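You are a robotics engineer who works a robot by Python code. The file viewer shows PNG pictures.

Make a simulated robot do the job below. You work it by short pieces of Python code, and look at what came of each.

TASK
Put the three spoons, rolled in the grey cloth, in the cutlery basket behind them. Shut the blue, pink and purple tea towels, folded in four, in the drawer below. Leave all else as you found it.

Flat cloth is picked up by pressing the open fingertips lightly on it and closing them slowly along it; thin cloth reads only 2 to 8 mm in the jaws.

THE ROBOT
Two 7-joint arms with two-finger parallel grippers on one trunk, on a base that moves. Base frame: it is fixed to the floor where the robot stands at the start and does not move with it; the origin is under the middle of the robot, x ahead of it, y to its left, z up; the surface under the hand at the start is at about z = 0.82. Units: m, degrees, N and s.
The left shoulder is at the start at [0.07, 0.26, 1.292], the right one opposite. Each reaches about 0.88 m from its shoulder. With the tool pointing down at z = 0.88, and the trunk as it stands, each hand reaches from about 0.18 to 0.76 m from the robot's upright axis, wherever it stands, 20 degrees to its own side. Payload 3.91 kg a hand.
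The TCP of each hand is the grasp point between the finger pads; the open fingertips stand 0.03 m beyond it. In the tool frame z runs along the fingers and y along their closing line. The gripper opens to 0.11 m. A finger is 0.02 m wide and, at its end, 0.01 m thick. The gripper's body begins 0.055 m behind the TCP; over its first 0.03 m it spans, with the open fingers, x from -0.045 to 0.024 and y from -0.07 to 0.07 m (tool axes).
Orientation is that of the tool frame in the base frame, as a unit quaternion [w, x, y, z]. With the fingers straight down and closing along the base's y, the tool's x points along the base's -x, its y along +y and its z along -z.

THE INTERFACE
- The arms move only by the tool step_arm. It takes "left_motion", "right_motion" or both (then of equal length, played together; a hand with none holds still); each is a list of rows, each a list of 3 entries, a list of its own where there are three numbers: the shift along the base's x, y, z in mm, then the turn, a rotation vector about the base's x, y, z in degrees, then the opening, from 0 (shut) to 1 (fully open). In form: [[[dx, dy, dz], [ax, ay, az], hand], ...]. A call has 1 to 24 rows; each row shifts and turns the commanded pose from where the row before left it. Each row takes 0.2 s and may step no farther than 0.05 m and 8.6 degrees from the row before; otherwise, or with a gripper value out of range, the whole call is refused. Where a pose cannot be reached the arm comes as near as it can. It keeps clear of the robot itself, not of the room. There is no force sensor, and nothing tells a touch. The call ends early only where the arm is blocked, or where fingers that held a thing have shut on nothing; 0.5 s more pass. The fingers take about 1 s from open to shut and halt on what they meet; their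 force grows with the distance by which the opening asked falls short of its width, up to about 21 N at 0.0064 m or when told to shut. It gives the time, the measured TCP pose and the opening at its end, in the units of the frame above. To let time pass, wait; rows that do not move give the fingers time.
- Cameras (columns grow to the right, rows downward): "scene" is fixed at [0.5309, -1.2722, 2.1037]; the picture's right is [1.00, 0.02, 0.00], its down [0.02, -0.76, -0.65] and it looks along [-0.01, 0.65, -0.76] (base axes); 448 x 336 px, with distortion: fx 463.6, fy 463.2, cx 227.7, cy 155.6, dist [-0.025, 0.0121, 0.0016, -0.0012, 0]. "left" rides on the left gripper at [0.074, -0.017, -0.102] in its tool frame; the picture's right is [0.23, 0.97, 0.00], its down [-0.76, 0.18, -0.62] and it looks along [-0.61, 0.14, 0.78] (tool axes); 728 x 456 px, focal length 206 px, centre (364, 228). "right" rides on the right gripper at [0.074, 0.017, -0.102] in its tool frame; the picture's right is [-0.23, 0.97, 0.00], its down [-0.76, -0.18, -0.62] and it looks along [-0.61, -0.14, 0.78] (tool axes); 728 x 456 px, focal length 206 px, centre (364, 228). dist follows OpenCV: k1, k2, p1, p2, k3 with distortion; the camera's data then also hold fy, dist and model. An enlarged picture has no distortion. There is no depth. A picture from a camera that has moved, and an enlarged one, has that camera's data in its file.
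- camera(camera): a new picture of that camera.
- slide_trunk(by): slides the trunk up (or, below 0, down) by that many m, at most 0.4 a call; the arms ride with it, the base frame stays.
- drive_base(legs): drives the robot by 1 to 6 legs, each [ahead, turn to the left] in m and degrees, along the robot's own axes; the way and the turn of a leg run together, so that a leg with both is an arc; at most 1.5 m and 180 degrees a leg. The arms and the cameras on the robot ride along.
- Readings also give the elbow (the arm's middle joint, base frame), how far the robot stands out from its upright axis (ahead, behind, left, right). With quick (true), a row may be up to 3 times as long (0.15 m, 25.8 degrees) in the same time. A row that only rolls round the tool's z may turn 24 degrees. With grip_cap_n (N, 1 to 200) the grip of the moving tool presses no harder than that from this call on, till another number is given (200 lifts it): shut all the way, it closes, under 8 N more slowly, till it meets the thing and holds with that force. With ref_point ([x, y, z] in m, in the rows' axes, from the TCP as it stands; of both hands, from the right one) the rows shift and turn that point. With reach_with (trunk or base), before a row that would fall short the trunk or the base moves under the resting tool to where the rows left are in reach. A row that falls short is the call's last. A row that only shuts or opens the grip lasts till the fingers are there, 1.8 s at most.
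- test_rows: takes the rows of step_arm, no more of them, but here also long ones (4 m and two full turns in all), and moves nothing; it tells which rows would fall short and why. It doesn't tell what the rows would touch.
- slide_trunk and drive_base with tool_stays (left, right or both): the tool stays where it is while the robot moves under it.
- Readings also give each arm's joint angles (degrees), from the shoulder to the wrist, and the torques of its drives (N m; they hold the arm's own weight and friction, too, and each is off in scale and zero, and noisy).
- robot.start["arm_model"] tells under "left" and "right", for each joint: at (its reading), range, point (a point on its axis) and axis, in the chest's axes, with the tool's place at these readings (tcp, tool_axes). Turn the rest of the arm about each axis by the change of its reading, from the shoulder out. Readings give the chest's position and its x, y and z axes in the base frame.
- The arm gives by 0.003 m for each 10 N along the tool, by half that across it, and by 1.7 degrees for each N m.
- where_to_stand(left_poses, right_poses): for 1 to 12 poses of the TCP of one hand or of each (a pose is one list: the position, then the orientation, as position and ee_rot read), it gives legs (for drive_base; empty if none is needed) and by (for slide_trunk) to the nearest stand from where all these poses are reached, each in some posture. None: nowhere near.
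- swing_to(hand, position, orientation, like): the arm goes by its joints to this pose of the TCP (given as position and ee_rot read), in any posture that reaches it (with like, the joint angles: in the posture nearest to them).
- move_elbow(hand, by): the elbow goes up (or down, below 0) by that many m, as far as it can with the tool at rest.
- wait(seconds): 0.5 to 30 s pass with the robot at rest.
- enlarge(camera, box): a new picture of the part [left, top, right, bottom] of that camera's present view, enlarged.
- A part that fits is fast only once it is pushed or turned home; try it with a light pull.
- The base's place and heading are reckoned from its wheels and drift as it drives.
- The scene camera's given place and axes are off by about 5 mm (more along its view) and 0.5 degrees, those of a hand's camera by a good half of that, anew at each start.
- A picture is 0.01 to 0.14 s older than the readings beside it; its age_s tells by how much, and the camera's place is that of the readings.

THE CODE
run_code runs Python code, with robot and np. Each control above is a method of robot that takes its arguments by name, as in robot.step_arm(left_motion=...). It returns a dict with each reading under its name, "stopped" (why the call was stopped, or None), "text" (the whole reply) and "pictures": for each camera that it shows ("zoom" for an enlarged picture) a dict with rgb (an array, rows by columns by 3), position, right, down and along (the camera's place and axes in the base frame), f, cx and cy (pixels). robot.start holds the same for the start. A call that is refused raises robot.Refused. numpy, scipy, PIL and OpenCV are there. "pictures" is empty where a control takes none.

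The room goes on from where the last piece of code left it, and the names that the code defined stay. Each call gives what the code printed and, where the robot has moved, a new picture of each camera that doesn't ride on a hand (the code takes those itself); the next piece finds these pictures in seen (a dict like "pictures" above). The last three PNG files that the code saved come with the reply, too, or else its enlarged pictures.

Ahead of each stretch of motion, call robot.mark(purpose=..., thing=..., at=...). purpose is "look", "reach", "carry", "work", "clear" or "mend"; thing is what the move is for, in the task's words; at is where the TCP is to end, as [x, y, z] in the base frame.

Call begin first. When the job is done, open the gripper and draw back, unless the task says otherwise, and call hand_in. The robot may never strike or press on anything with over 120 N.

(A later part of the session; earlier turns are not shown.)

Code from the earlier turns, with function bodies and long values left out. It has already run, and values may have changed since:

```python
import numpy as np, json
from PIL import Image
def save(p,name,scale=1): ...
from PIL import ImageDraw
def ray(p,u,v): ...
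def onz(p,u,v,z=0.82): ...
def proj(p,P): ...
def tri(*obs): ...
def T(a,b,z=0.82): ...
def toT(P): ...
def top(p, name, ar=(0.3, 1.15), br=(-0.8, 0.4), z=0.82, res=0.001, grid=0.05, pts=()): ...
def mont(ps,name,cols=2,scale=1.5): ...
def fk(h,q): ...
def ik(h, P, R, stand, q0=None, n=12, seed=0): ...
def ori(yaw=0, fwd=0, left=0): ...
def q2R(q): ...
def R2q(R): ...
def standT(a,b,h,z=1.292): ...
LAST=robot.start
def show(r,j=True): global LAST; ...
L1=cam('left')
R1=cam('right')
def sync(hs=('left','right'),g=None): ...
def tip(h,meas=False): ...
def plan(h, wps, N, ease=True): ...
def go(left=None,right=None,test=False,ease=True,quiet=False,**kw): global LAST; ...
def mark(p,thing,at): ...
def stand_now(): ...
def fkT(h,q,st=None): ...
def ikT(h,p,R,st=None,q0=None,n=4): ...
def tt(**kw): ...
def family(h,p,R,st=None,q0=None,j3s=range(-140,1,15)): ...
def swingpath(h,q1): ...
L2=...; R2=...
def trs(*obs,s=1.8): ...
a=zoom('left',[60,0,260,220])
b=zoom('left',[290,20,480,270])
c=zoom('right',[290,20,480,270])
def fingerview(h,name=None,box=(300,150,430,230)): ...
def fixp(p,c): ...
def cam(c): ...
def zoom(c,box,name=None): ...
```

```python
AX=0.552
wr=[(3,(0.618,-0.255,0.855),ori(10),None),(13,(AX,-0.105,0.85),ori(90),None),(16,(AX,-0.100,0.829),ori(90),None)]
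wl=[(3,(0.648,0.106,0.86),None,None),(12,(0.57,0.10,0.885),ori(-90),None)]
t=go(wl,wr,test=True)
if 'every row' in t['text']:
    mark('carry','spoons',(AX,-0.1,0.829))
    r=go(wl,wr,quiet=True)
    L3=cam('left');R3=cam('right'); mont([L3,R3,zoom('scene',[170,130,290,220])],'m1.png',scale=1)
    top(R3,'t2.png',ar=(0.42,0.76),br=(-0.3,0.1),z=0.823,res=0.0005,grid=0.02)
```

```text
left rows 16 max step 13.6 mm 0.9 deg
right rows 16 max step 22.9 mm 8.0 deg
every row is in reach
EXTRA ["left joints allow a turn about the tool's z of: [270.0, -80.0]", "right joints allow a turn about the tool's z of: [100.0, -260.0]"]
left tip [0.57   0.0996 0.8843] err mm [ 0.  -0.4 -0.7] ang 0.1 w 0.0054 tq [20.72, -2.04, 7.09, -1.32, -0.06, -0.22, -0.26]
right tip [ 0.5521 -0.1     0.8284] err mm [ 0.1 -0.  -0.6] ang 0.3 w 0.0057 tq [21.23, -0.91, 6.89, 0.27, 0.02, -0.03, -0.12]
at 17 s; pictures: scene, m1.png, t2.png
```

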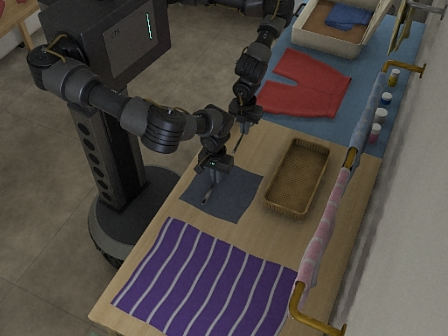

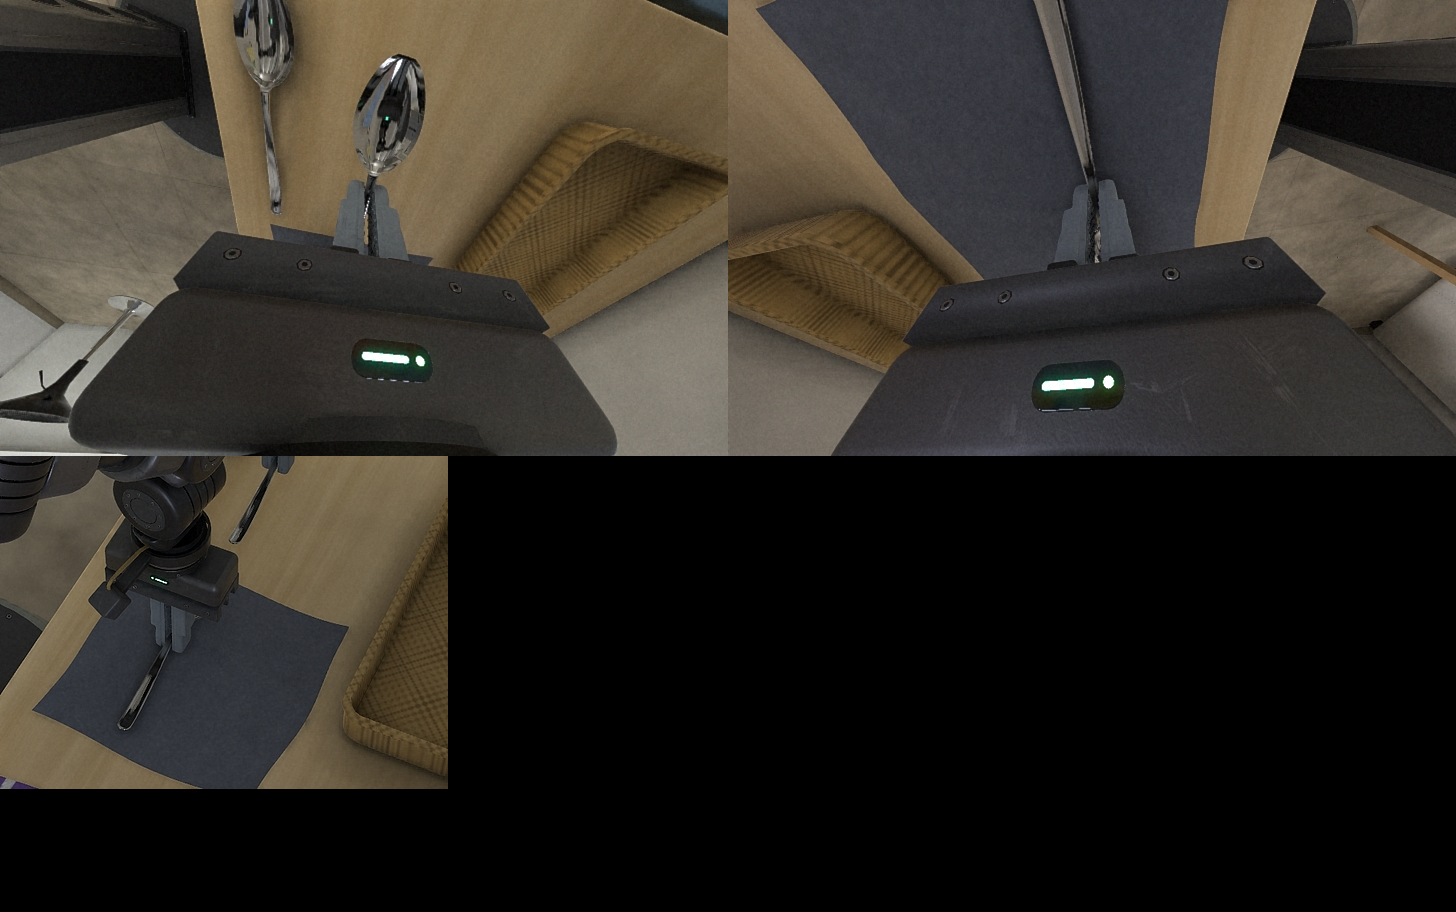

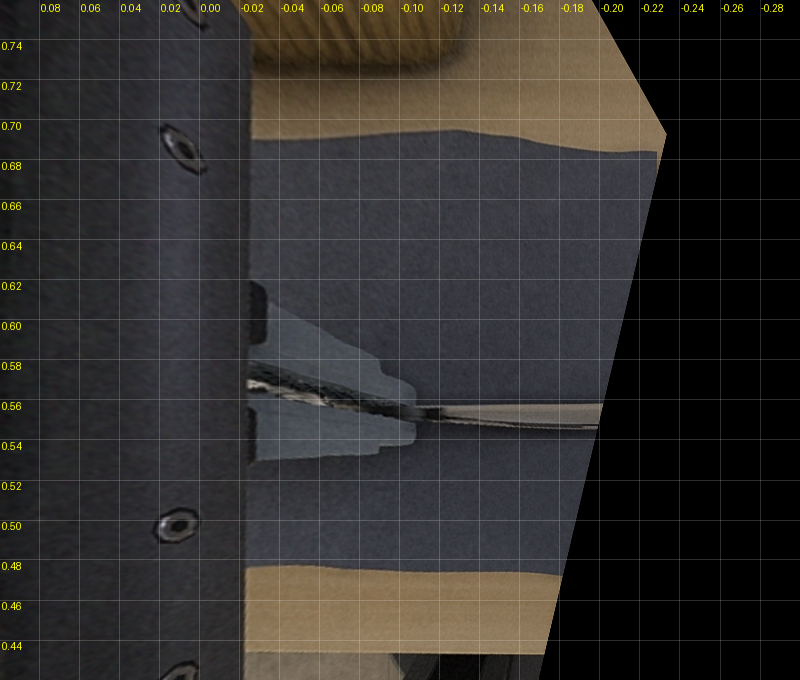

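```python
mark('clear','spoons',(0.53,-0.27,0.89))
r=go(None,[(2,None,None,0.024)],quiet=True)
mark('carry','spoons',(AX,-0.1,0.855))
wr=[(3,(AX,-0.105,0.865),None,None),(9,(0.53,-0.27,0.89),None,0.035)]
wl=[(4,None,None,None),(13,(AX,-0.100,0.858),ori(-90),None)]
t=go(wl,wr,test=True)
if 'every row' in t['text']:
    r=go(wl,wr,quiet=True)
    L3=cam('left');R3=cam('right'); mont([zoom('left',[260,20,480,270]),zoom('right',[260,120,480,270]),zoom('scene',[180,140,270,210])],'m1.png',scale=1)
```

```text
EXTRA ["right joints allow a turn about the tool's z of: [100.0, -260.0]"]
right tip [ 0.5518 -0.1002  0.8291] err mm [-0.2 -0.2  0.1] ang 0.3 w 0.024 tq [20.67, -0.38, 6.95, 0.23, -0.16, 0.03, -0.13]
left rows 13 max step 30.8 mm 0.0 deg
right rows 13 max step 37.5 mm 0.0 deg
every row is in reach
EXTRA ["left joints allow a turn about the tool's z of: [290.0, -80.0]", "right joints allow a turn about the tool's z of: [100.0, -250.0]"]
left tip [ 0.5519 -0.1001  0.8577] err mm [-0.1 -0.1 -0.3] ang 0.1 w 0.0054 tq [19.94, -3.39, 7.04, -1.43, 0.11, -0.28, -0.23]
right tip [ 0.5302 -0.2702  0.8903] err mm [ 0.2 -0.2  0.3] ang 0.1 w 0.0333 tq [19.95, -0.52, 6.87, -0.15, -0.09, 0.04, -0.13]
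at 21 s; pictures: scene, m1.png
```

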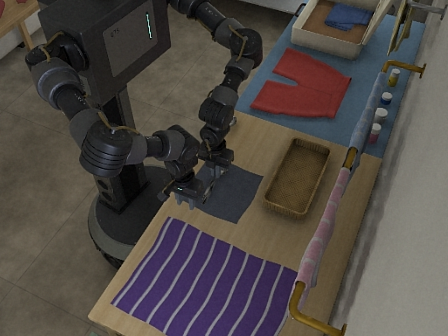

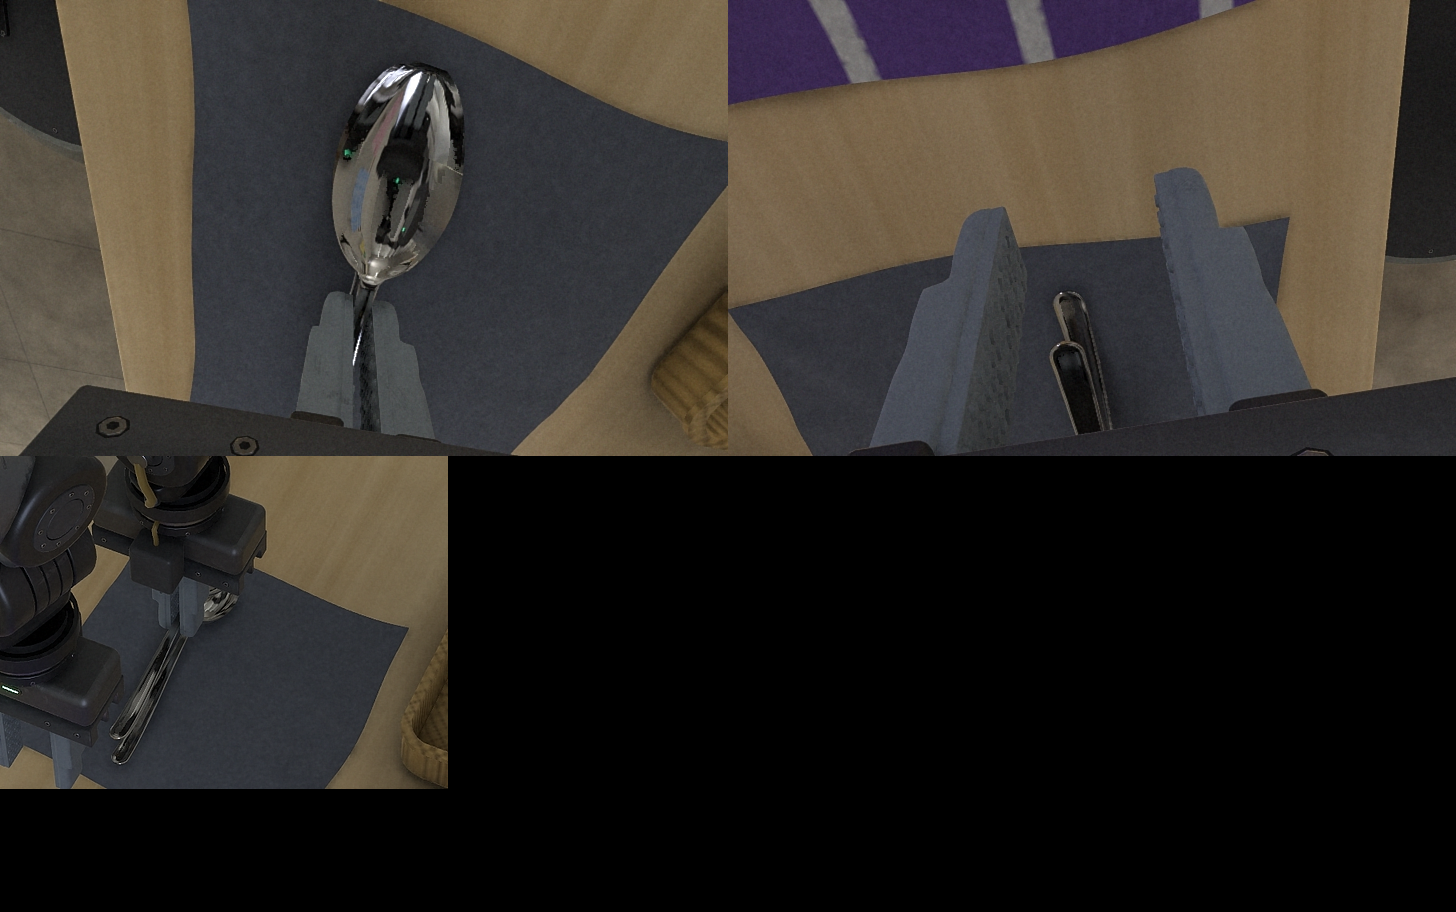

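```python
mark('carry','spoons',(AX,-0.1,0.836))
r=go([(4,(AX-0.0003,-0.1,0.8362),None,None)],quiet=True)
A=zoom('left',[260,20,480,270]);B=zoom('right',[260,120,480,270])
mark('clear','spoons',(AX,-0.1,0.86))
r=go([(2,None,None,0.024)],quiet=True)
C=zoom('left',[260,20,480,270]);D=zoom('right',[260,120,480,270])
mont([A,B,C,D],'m1.png',scale=1)
print('s1 end',trs((L2,338,333),(L3,0,0)) if 0 else '')
```

```text
EXTRA ["left joints allow a turn about the tool's z of: [290.0, -80.0]"]
left tip [ 0.5518 -0.1008  0.837 ] err mm [ 0.1 -0.8  0.8] ang 0.1 w 0.0054 tq [19.58, -4.27, 5.97, -1.35, -0.14, -0.04, -0.21]
EXTRA ["left joints allow a turn about the tool's z of: [290.0, -80.0]"]
left tip [ 0.5516 -0.1002  0.8355] err mm [-0.1 -0.2 -0.7] ang 0.1 w 0.0234 tq [19.68, -4.67, 6.51, -0.3, 0.03, -0.04, -0.25]
s1 end
at 24 s; pictures: scene, m1.png
```

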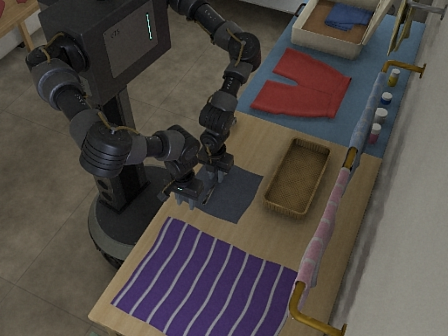

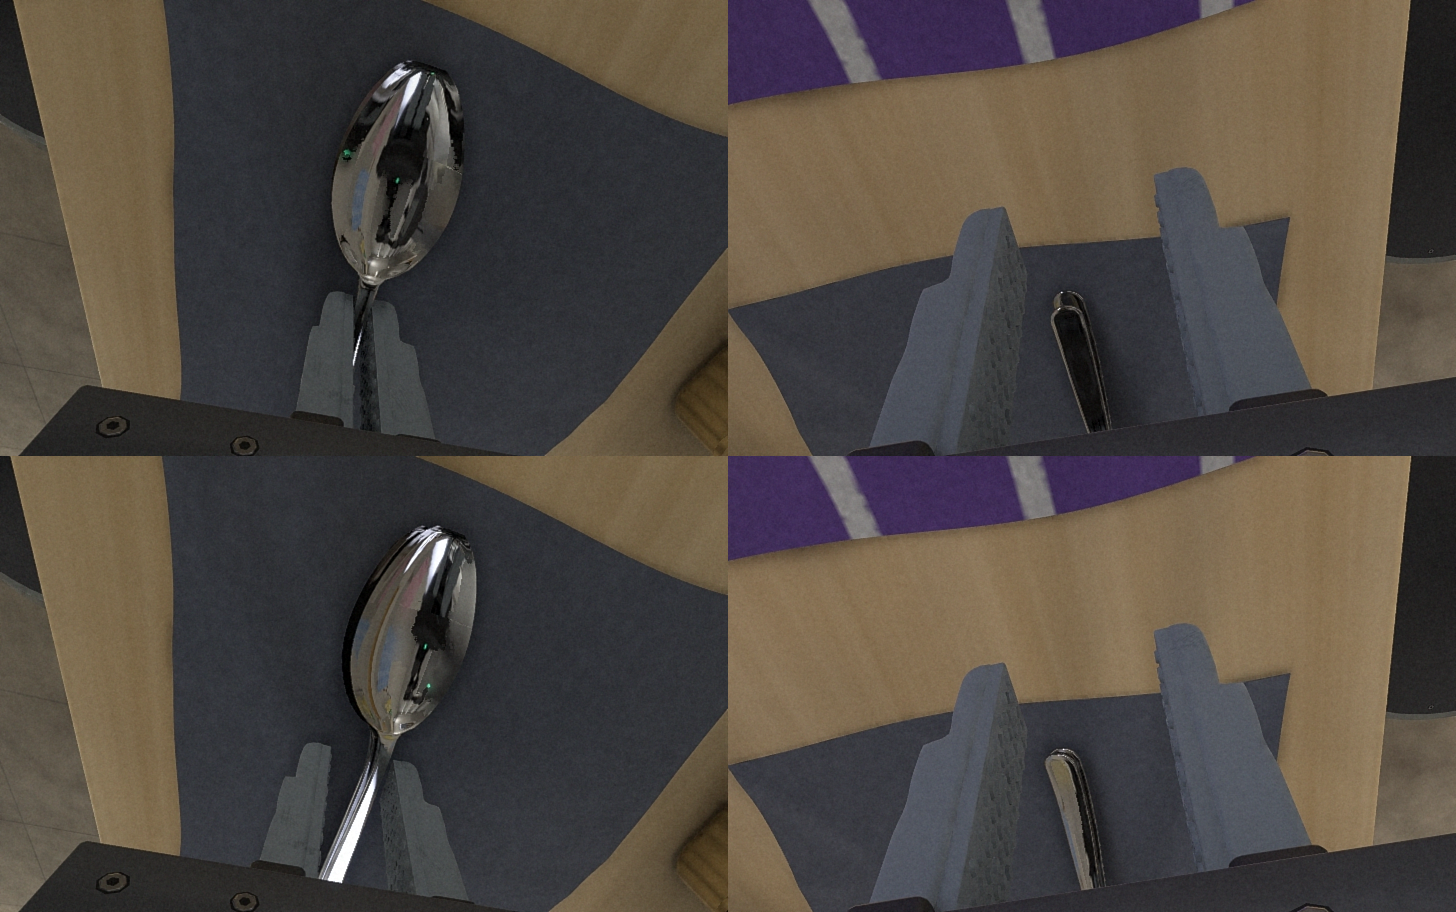

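```python
def at(p,u,v,z,s=1.8): return np.round(toT(onz(p,(u+.5)/s-.5,(v+.5)/s-.5,z)),4)
e=at(L2,338,333,0.8235);n=at(L2,252,45,0.833);print(e,n)
d=(n-e)/np.linalg.norm(n-e); g=n-0.02*d; yaw=-np.degrees(np.arctan2(d[1],-d[0])); print(g,yaw)
mark('reach','spoons',(g[0],g[1],0.8265))
r=go([(3,(AX,-0.095,0.872),None,0.028),(11,(g[0],g[1],0.862),ori(yaw),0.028)],quiet=True)
L4=cam('left'); top(L4,'t1.png',ar=(0.42,0.60),br=(-0.02,0.26),z=0.833,res=0.0004,grid=0.02,pts=[g])
mont([zoom('right',[260,120,480,270]),zoom('scene',[185,150,260,206])],'m1.png',scale=1.5)
```

```text
[0.4863 0.0195 0.8235] [0.4845 0.1422 0.833 ]
[0.48479249 0.12226181 0.83145629] -89.15953540492528
EXTRA ["left joints allow a turn about the tool's z of: [280.0, -60.0]"]
left tip [0.4844 0.1225 0.8614] err mm [-0.4  0.2 -0.6] ang 0.4 w 0.0282 tq [18.47, -1.77, 5.38, -0.21, -0.14, 0.06, -0.3]
at 27 s; pictures: scene, t1.png
```

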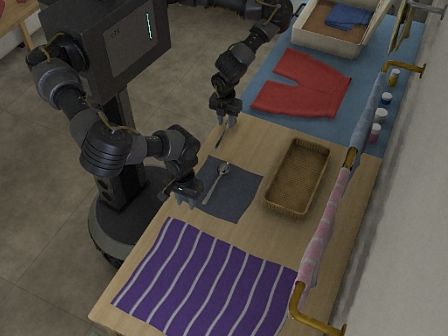

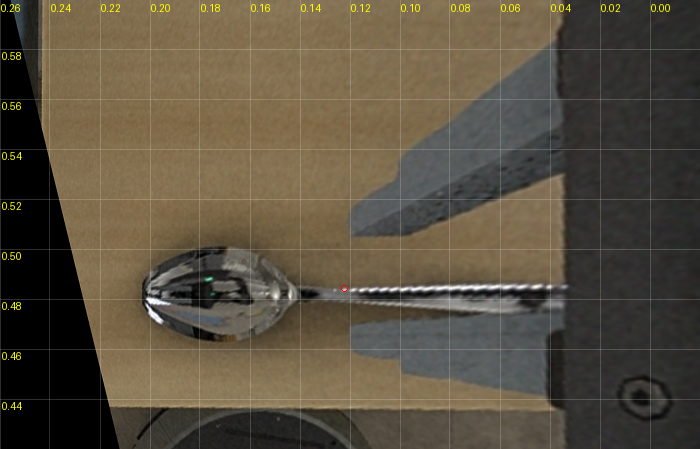

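View /workdir/runs/start0/m1.png

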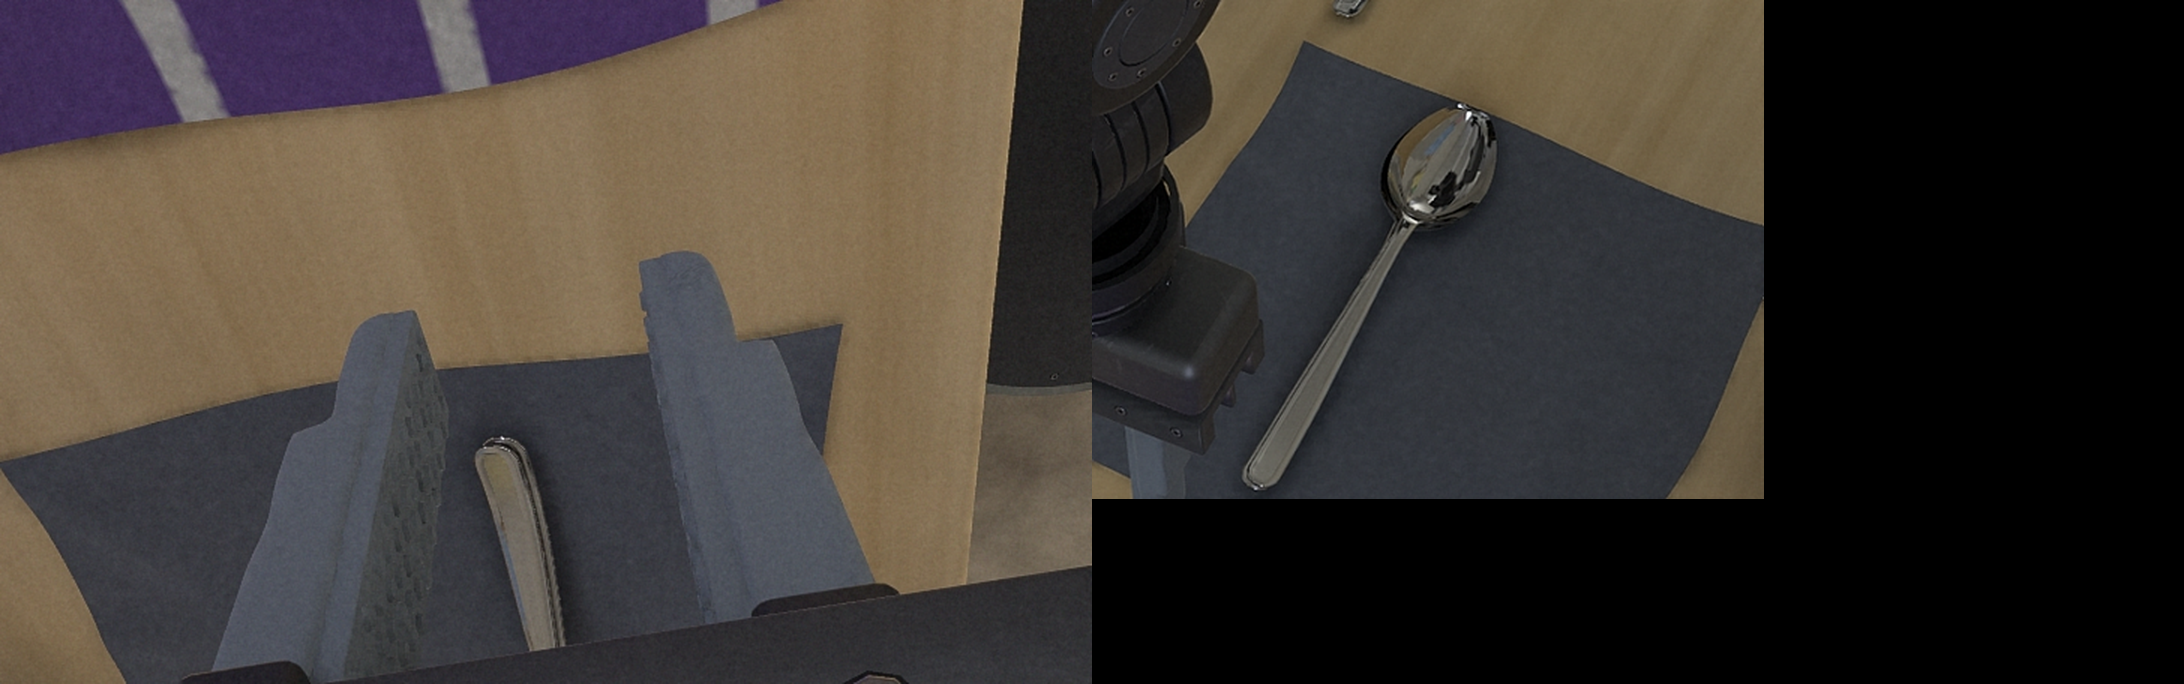

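```python
mark('reach','spoons',(0.4818,0.1215,0.8265))
r=go([(4,(0.4818,0.1215,0.8268),ori(-90.3),0.026)],quiet=True)
r=go([(2,None,None,0.0)],quiet=True)
if r['left_grip_width']>0.003:
    mark('carry','spoons',(AX,-0.1,0.84))
    r=go([(3,(0.485,0.115,0.868),None,None),(11,(AX+0.001,-0.095,0.868),ori(-90),None),(14,(AX+0.001,-0.0995,0.848),None,None)],quiet=True)
mont([zoom('left',[260,20,480,270]),zoom('right',[260,120,480,270]),zoom('scene',[185,150,260,206])],'m1.png',scale=1)
```

```text
EXTRA ["left joints allow a turn about the tool's z of: [280.0, -70.0]"]
left tip [0.4819 0.1217 0.8268] err mm [0.1 0.2 0. ] ang 0.3 w 0.0252 tq [18.37, -1.11, 6.37, 1.04, -0.09, -0.19, -0.14]
EXTRA ["left joints allow a turn about the tool's z of: [280.0, -70.0]"]
left tip [0.4815 0.1212 0.8267] err mm [-0.3 -0.3 -0.1] ang 0.3 w 0.0057 tq [17.83, -2.21, 5.62, 0.02, -0.07, 0.15, -0.33]
EXTRA ["left joints allow a turn about the tool's z of: [290.0, -80.0]"]
left tip [ 0.5528 -0.0998  0.8478] err mm [-0.2 -0.3 -0.2] ang 0.3 w 0.0057 tq [20.28, -3.82, 6.03, -1.69, -0.1, -0.14, -0.27]
at 32 s; pictures: scene, m1.png
```

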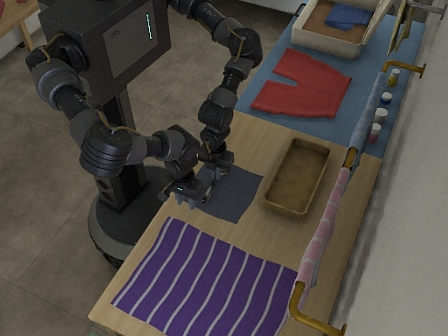

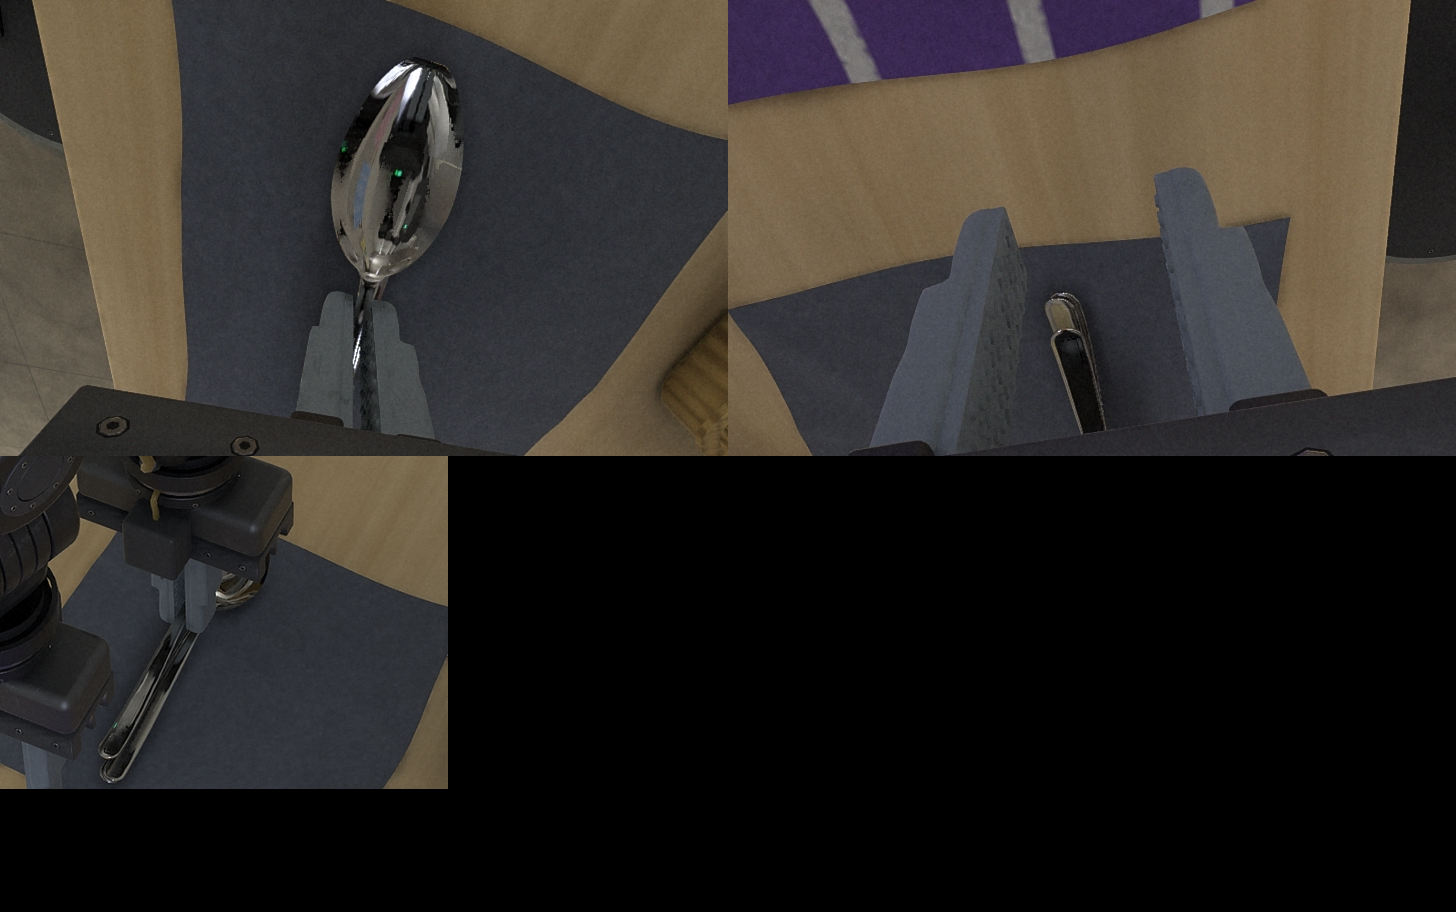

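```python
mark('carry','spoons',(AX,-0.1,0.84))
r=go([(3,(AX+0.0015,-0.1005,0.840),None,None)],quiet=True)
A=zoom('left',[260,20,480,270]);B=zoom('right',[260,120,480,270])
mark('clear','spoons',(AX,-0.1,0.86))
r=go([(2,None,None,0.014),(4,None,None,0.028)],quiet=True)
C=zoom('left',[260,20,480,270]);D=zoom('right',[260,120,480,270])
mont([A,B,C,D],'m1.png',scale=1)
```

```text
EXTRA ["left joints allow a turn about the tool's z of: [290.0, -80.0]"]
left tip [ 0.5532 -0.1015  0.8401] err mm [-0.3 -1.   0.1] ang 0.3 w 0.0057 tq [20.63, -3.36, 6.89, -1.59, -0.1, -0.09, -0.33]
EXTRA ["left joints allow a turn about the tool's z of: [290.0, -80.0]"]
left tip [ 0.5534 -0.1009  0.8396] err mm [-0.1 -0.4 -0.4] ang 0.2 w 0.0282 tq [19.47, -4.08, 6.25, -2.3, -0.01, -0.02, -0.23]
at 35 s; pictures: scene, m1.png
```

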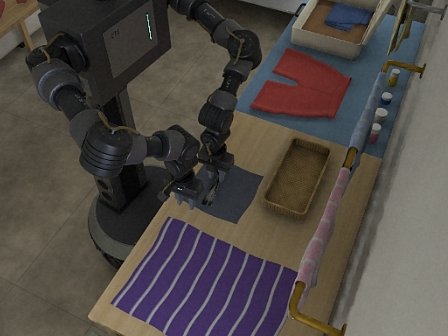

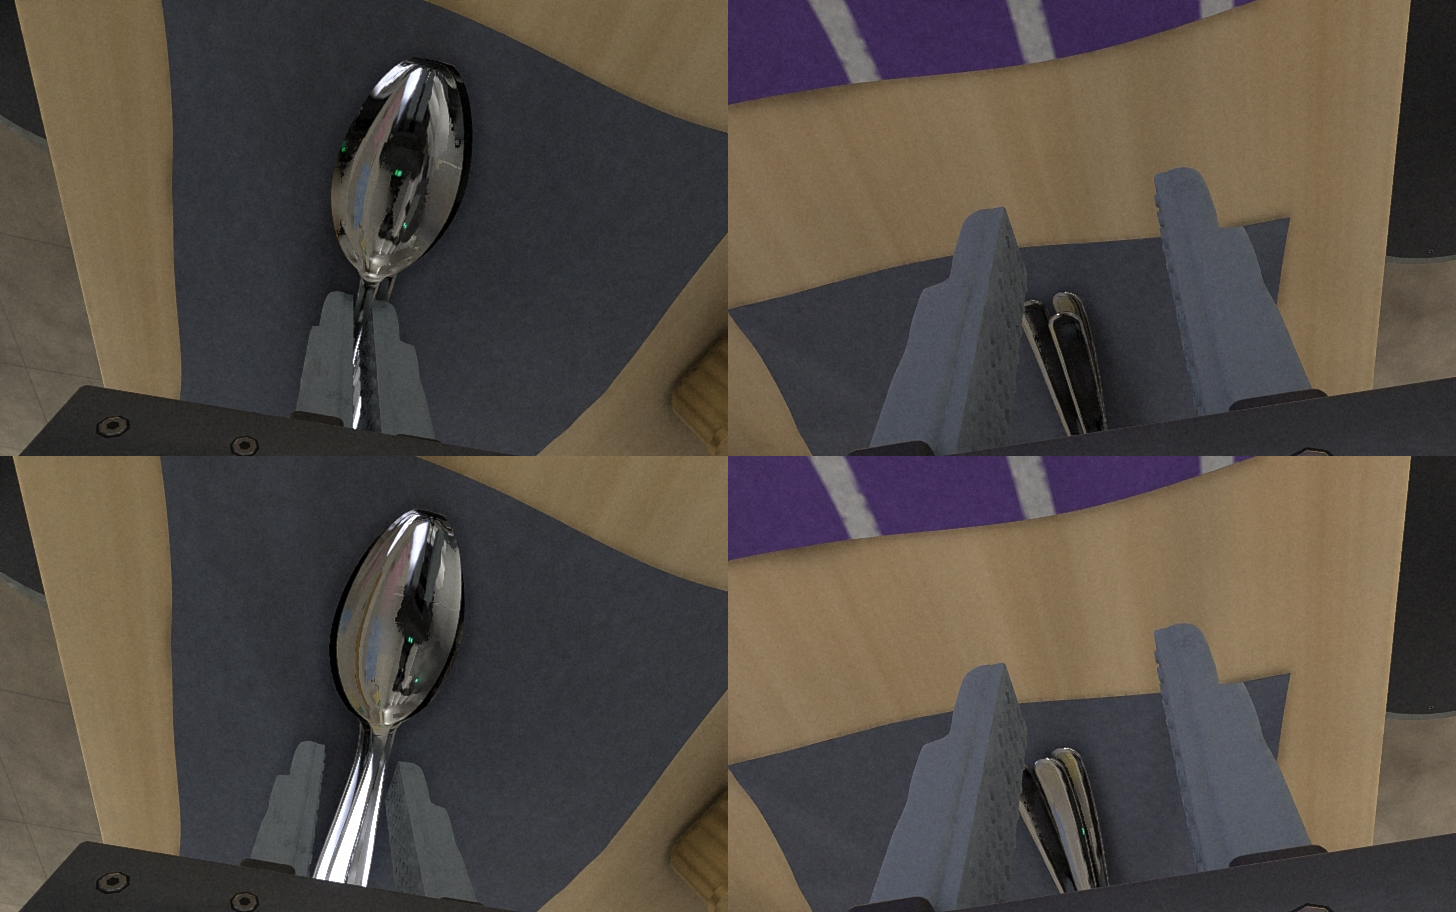

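```python
wl=[(3,(AX,-0.098,0.868),None,None),(8,(0.492,-0.035,0.845),ori(-90),0.026)]
wr=[(3,None,None,None),(9,(0.488,-0.19,0.845),ori(90),0.026)]
t=go(wl,wr,test=True)
if 'every row' in t['text']:
    mark('reach','grey cloth',(0.492,-0.035,0.821))
    r=go(wl,wr)
    L5=cam('left');R5=cam('right')
    top(L5,'t1.png',ar=(0.42,0.72),br=(-0.14,0.08),z=0.8225,res=0.0004,grid=0.02)
    top(R5,'t2.png',ar=(0.42,0.72),br=(-0.3,-0.08),z=0.8225,res=0.0004,grid=0.02)
    mont([np.array(Image.open('t1.png')),np.array(Image.open('t2.png'))],'m1.png',scale=1)
    import os; os.remove('t1.png');os.remove('t2.png')
```

```text
left rows 9 max step 24.1 mm 0.0 deg
right rows 9 max step 23.1 mm 0.0 deg
every row is in reach
EXTRA ["left joints allow a turn about the tool's z of: [290.0, -60.0]", "right joints allow a turn about the tool's z of: [90.0, -260.0]"]
t 36.7 stopped None
left [ 0.4918 -0.035   0.8748] z [ 0. -0. -1.] x [ 0.  1. -0.] w 0.0252 ([81.9, -1.0, -112.7, 101.2, -69.2, -12.4, 110.2], array([0.57, 0.17, 1.23]))
right [ 0.4886 -0.1903  0.8749] z [ 0. -0. -1.] x [-0. -1.  0.] w 0.0273 ([88.9, 15.4, -124.3, 111.7, -57.9, -13.2, 84.0], array([ 0.48, -0.39,  1.27]))
base [0.1   0.014] -8.8 chest z 1.2926
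left tip [ 0.4919 -0.0351  0.8448] err mm [-0.1 -0.1 -0.2] ang 0.3 w 0.0252 tq [19.58, -3.83, 6.77, -1.36, -0.15, 0.01, -0.27]
right tip [ 0.4887 -0.1904  0.8449] err mm [ 0.7 -0.4 -0.1] ang 0.2 w 0.0273 tq [19.52, -0.47, 6.7, 1.21, -0.13, -0.02, -0.13]
at 37 s; pictures: scene, m1.png
```

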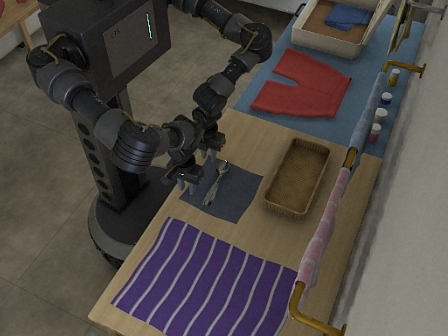

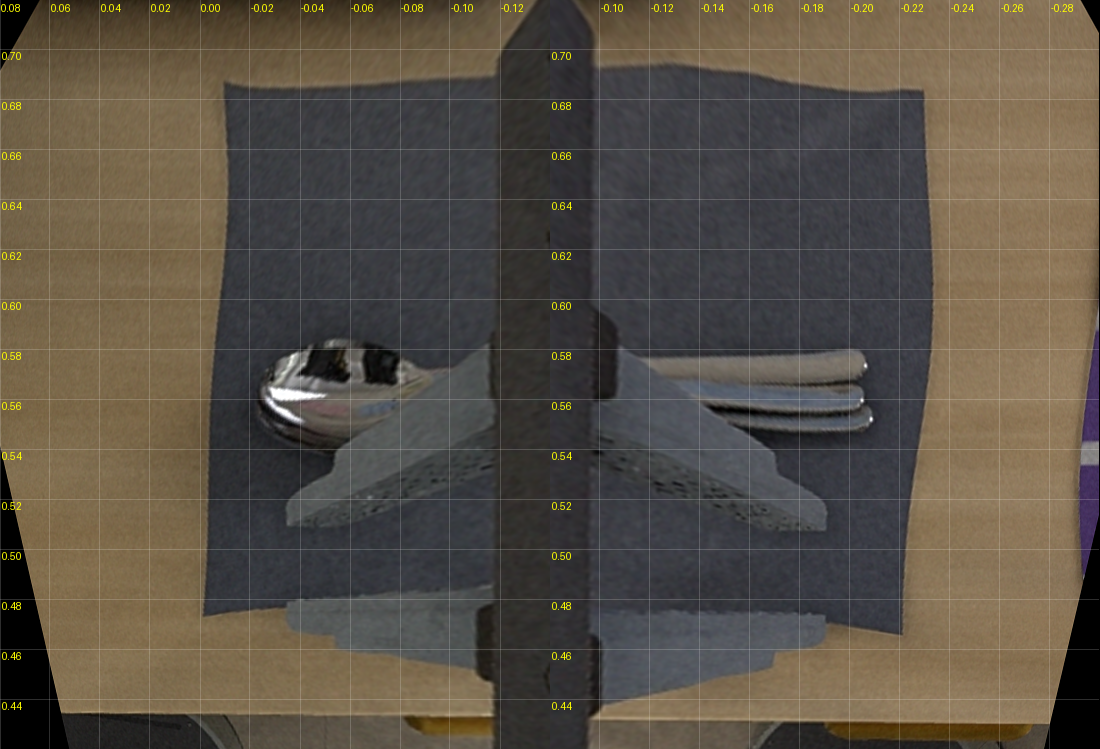

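```python
r=go([(3,(0.493,-0.035,0.826),None,None),(5,(0.493,-0.035,0.8205),None,None)],[(3,(0.487,-0.19,0.826),None,None),(5,(0.487,-0.19,0.8205),None,None)],quiet=True)
mont([zoom('left',[280,110,460,250]),zoom('right',[280,110,460,250])],'m1.png',scale=1)
```

```text
EXTRA ["left joints allow a turn about the tool's z of: [290.0, -70.0]", "right joints allow a turn about the tool's z of: [90.0, -260.0]"]
left tip [ 0.4927 -0.0355  0.8212] err mm [-0.3 -0.5  0.7] ang 0.3 w 0.0252 tq [18.07, -3.46, 6.67, 0.05, -0.05, 0.01, -0.17]
right tip [ 0.4869 -0.1899  0.8213] err mm [-0.1  0.1  0.8] ang 0.2 w 0.0249 tq [18.33, -1.08, 5.7, 1.05, -0.05, 0.07, -0.13]
at 38 s; pictures: scene, m1.png
```

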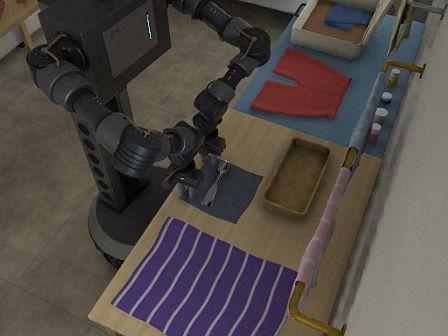

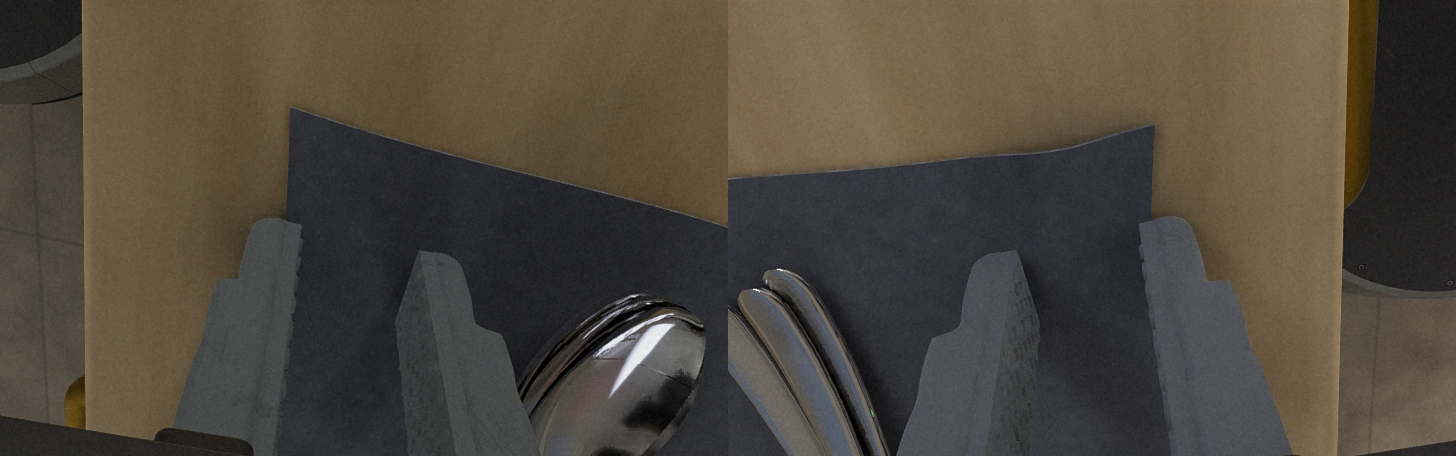

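```python
mark('work','grey cloth',(0.503,-0.035,0.82))
r=go([(1,(0.493,-0.035,0.8195),None,None),(6,(0.503,-0.035,0.8195),None,0.0),(8,None,None,None)],[(1,(0.487,-0.19,0.8195),None,None),(6,(0.497,-0.19,0.8195),None,0.0),(8,None,None,None)],quiet=True,ease=False)
mont([zoom('left',[280,110,460,250]),zoom('right',[280,110,460,250]),zoom('scene',[170,150,260,215])],'m1.png',scale=1)
```

```text
EXTRA ["left joints allow a turn about the tool's z of: [290.0, -70.0]", "right joints allow a turn about the tool's z of: [100.0, -260.0]"]
left tip [ 0.5018 -0.0362  0.8212] err mm [-1.2 -1.2  1.7] ang 0.6 w 0.0018 tq [18.27, -2.86, 4.63, -2.49, -0.14, -0.45, -0.27]
right tip [ 0.4958 -0.1899  0.8213] err mm [-1.2  0.1  1.8] ang 0.2 w 0.0054 tq [18.77, -0.22, 5.63, 0.39, -0.04, -0.31, -0.16]
at 40 s; pictures: scene, m1.png
```

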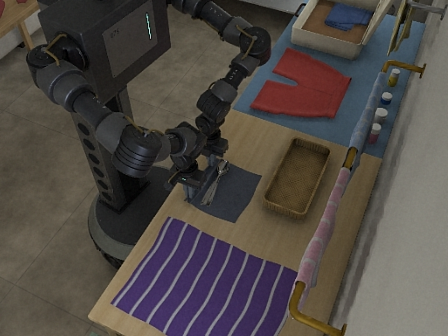

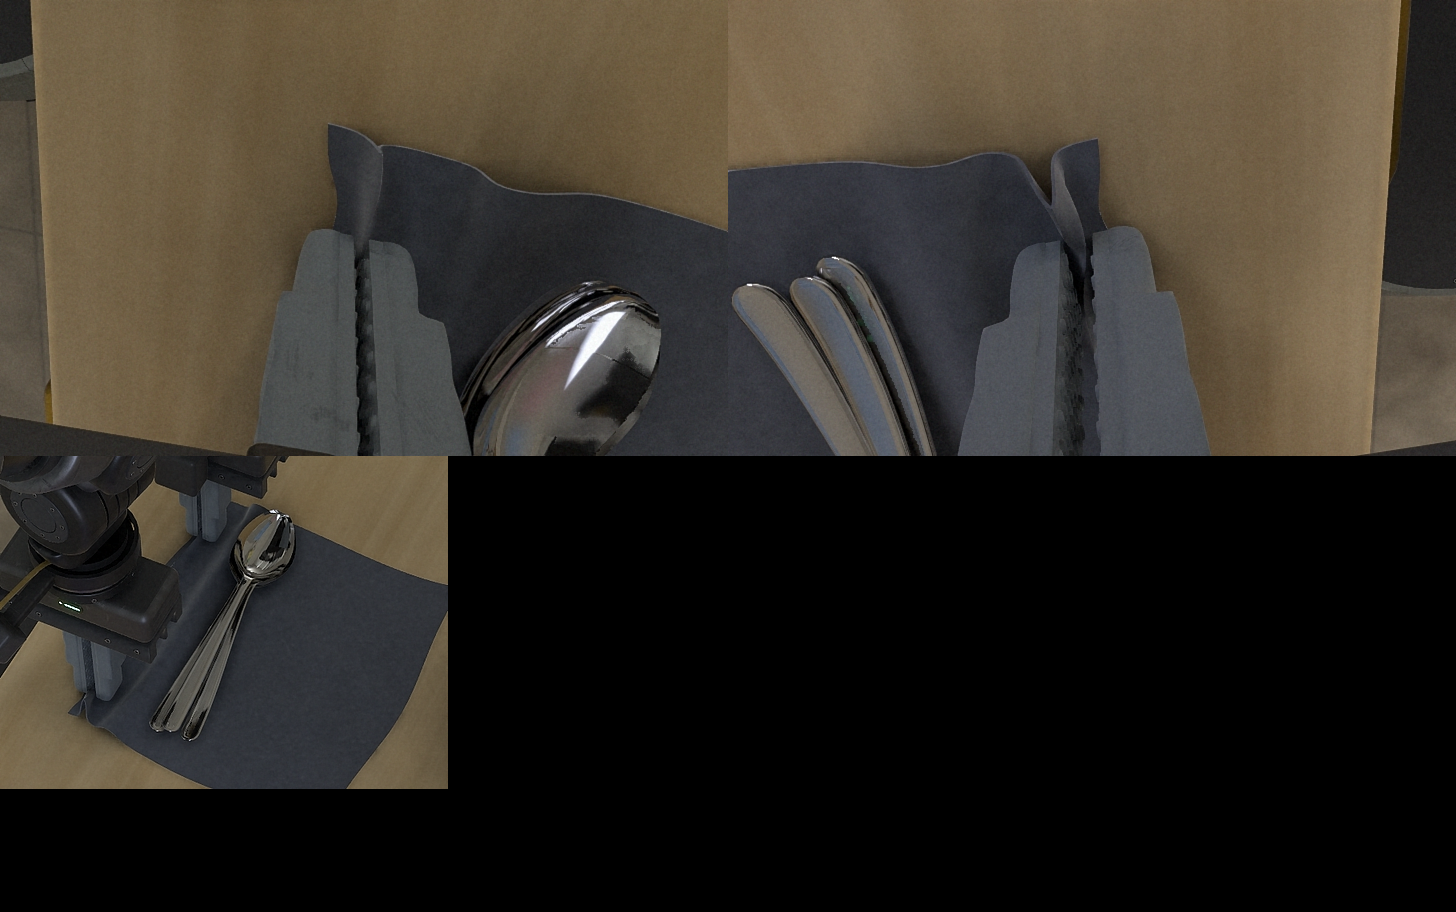

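```python
wl=[(4,(0.513,-0.035,0.846),ori(-90,-6),None),(7,(0.535,-0.035,0.856),ori(-90,-16),None),(11,(0.558,-0.035,0.853),ori(-90,-28),None)]
wr=[(4,(0.509,-0.19,0.848),ori(90,-6),None),(7,(0.537,-0.19,0.858),ori(90,-16),None),(11,(0.567,-0.19,0.847),ori(90,-28),None)]
t=go(wl,wr,test=True)
if 'every row' in t['text']:
    mark('work','grey cloth',(0.558,-0.035,0.853))
    r=go(wl,wr)
    mont([zoom('left',[260,90,480,260]),zoom('right',[260,90,480,260]),zoom('scene',[170,150,260,215])],'m1.png',scale=1)
```

```text
left rows 11 max step 10.6 mm 3.3 deg
right rows 11 max step 12.8 mm 3.3 deg
every row is in reach
EXTRA ["left joints allow a turn about the tool's z of: [270.0, -100.0]", "right joints allow a turn about the tool's z of: [130.0, -230.0]"]
t 42.7 stopped None
left [ 0.5721 -0.0356  0.8794] z [-0.47 -0.   -0.88] x [ 0.  1. -0.] w 0.0018 ([81.3, -5.1, -115.9, 57.7, -72.3, 32.3, 72.0], array([0.56, 0.14, 1.22]))
right [ 0.5813 -0.1902  0.8728] z [-0.47 -0.   -0.88] x [-0.01 -1.    0.01] w 0.0018 ([86.0, -3.4, -134.5, 56.3, -67.8, 42.0, 50.2], array([ 0.5 , -0.27,  1.24]))
base [0.1   0.014] -8.8 chest z 1.2922
left tip [ 0.5581 -0.0357  0.8529] err mm [ 0.1 -0.7 -0.1] ang 0.3 w 0.0018 tq [22.79, -1.88, 5.2, -2.0, -0.69, 0.16, -0.17]
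right tip [ 0.5673 -0.1903  0.8463] err mm [ 0.3 -0.3 -0.7] ang 0.5 w 0.0018 tq [24.45, 0.5, 4.04, -2.33, -0.8, 0.17, -0.11]
at 43 s; pictures: scene, m1.png
```

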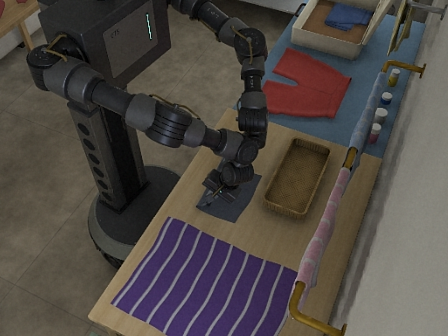

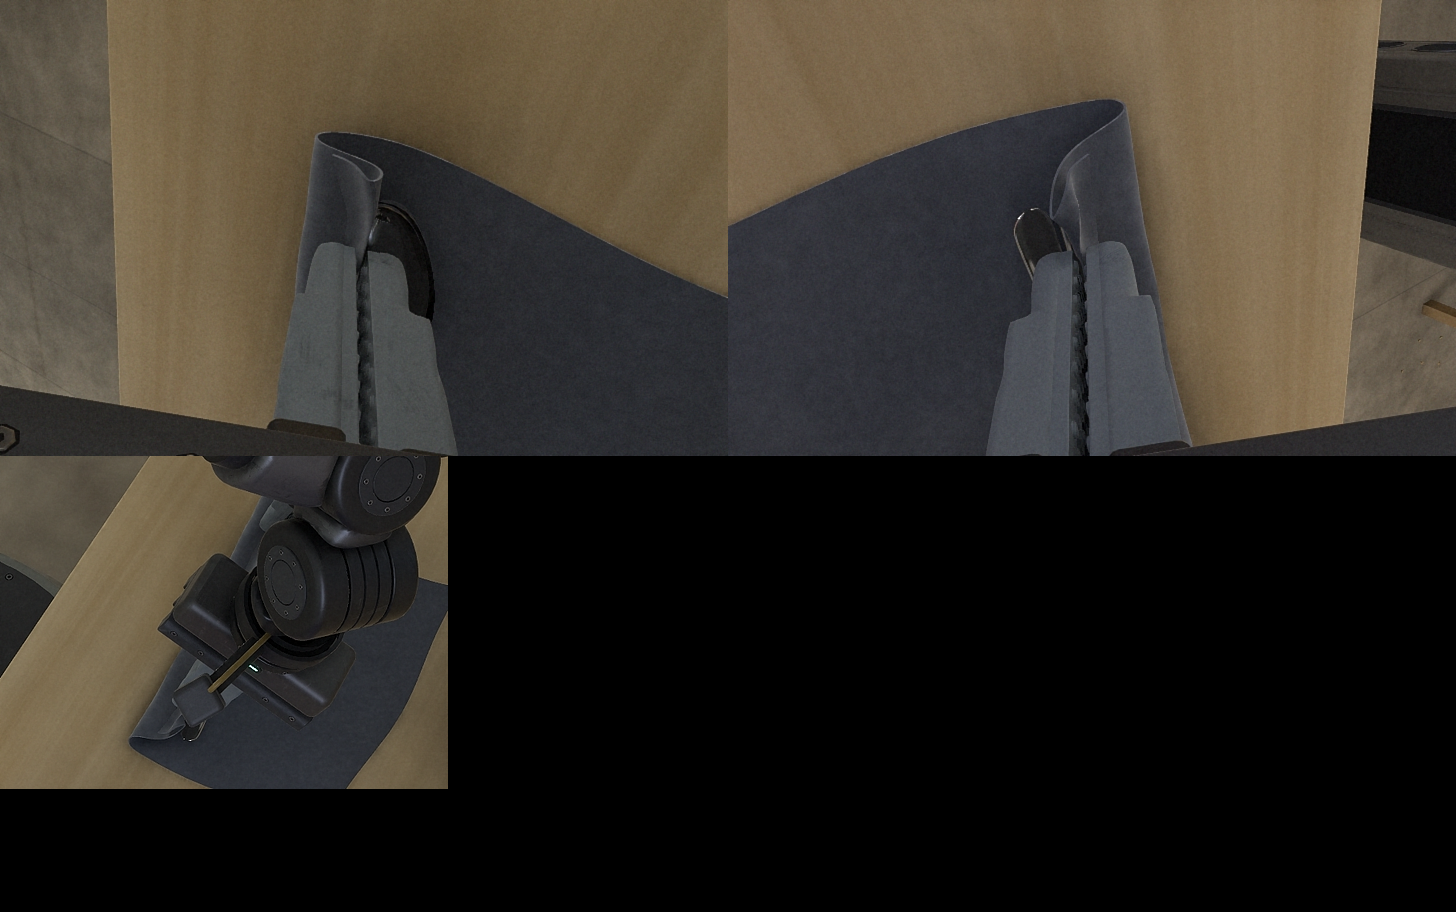

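```python
r=go([(4,(0.572,-0.035,0.851),ori(-90,-30),None)],[(4,(0.584,-0.19,0.839),ori(90,-30),None)],quiet=True)
mont([zoom('left',[260,90,480,260]),zoom('right',[260,90,480,260]),zoom('scene',[170,150,260,215])],'m1.png',scale=1)
```

```text
EXTRA ["left joints allow a turn about the tool's z of: [260.0, 0.0]", "right joints allow a turn about the tool's z of: [140.0, -210.0]"]
left tip [ 0.5721 -0.0366  0.8513] err mm [ 0.1 -1.6  0.3] ang 0.4 w 0.0018 tq [22.26, -2.35, 4.34, -3.34, -0.67, 0.22, -0.14]
right tip [ 0.5841 -0.1905  0.8388] err mm [ 0.1 -0.5 -0.2] ang 0.1 w 0.0018 tq [23.45, -1.22, 1.8, -4.09, -0.79, 0.2, -0.11]
at 45 s; pictures: scene, m1.png
```

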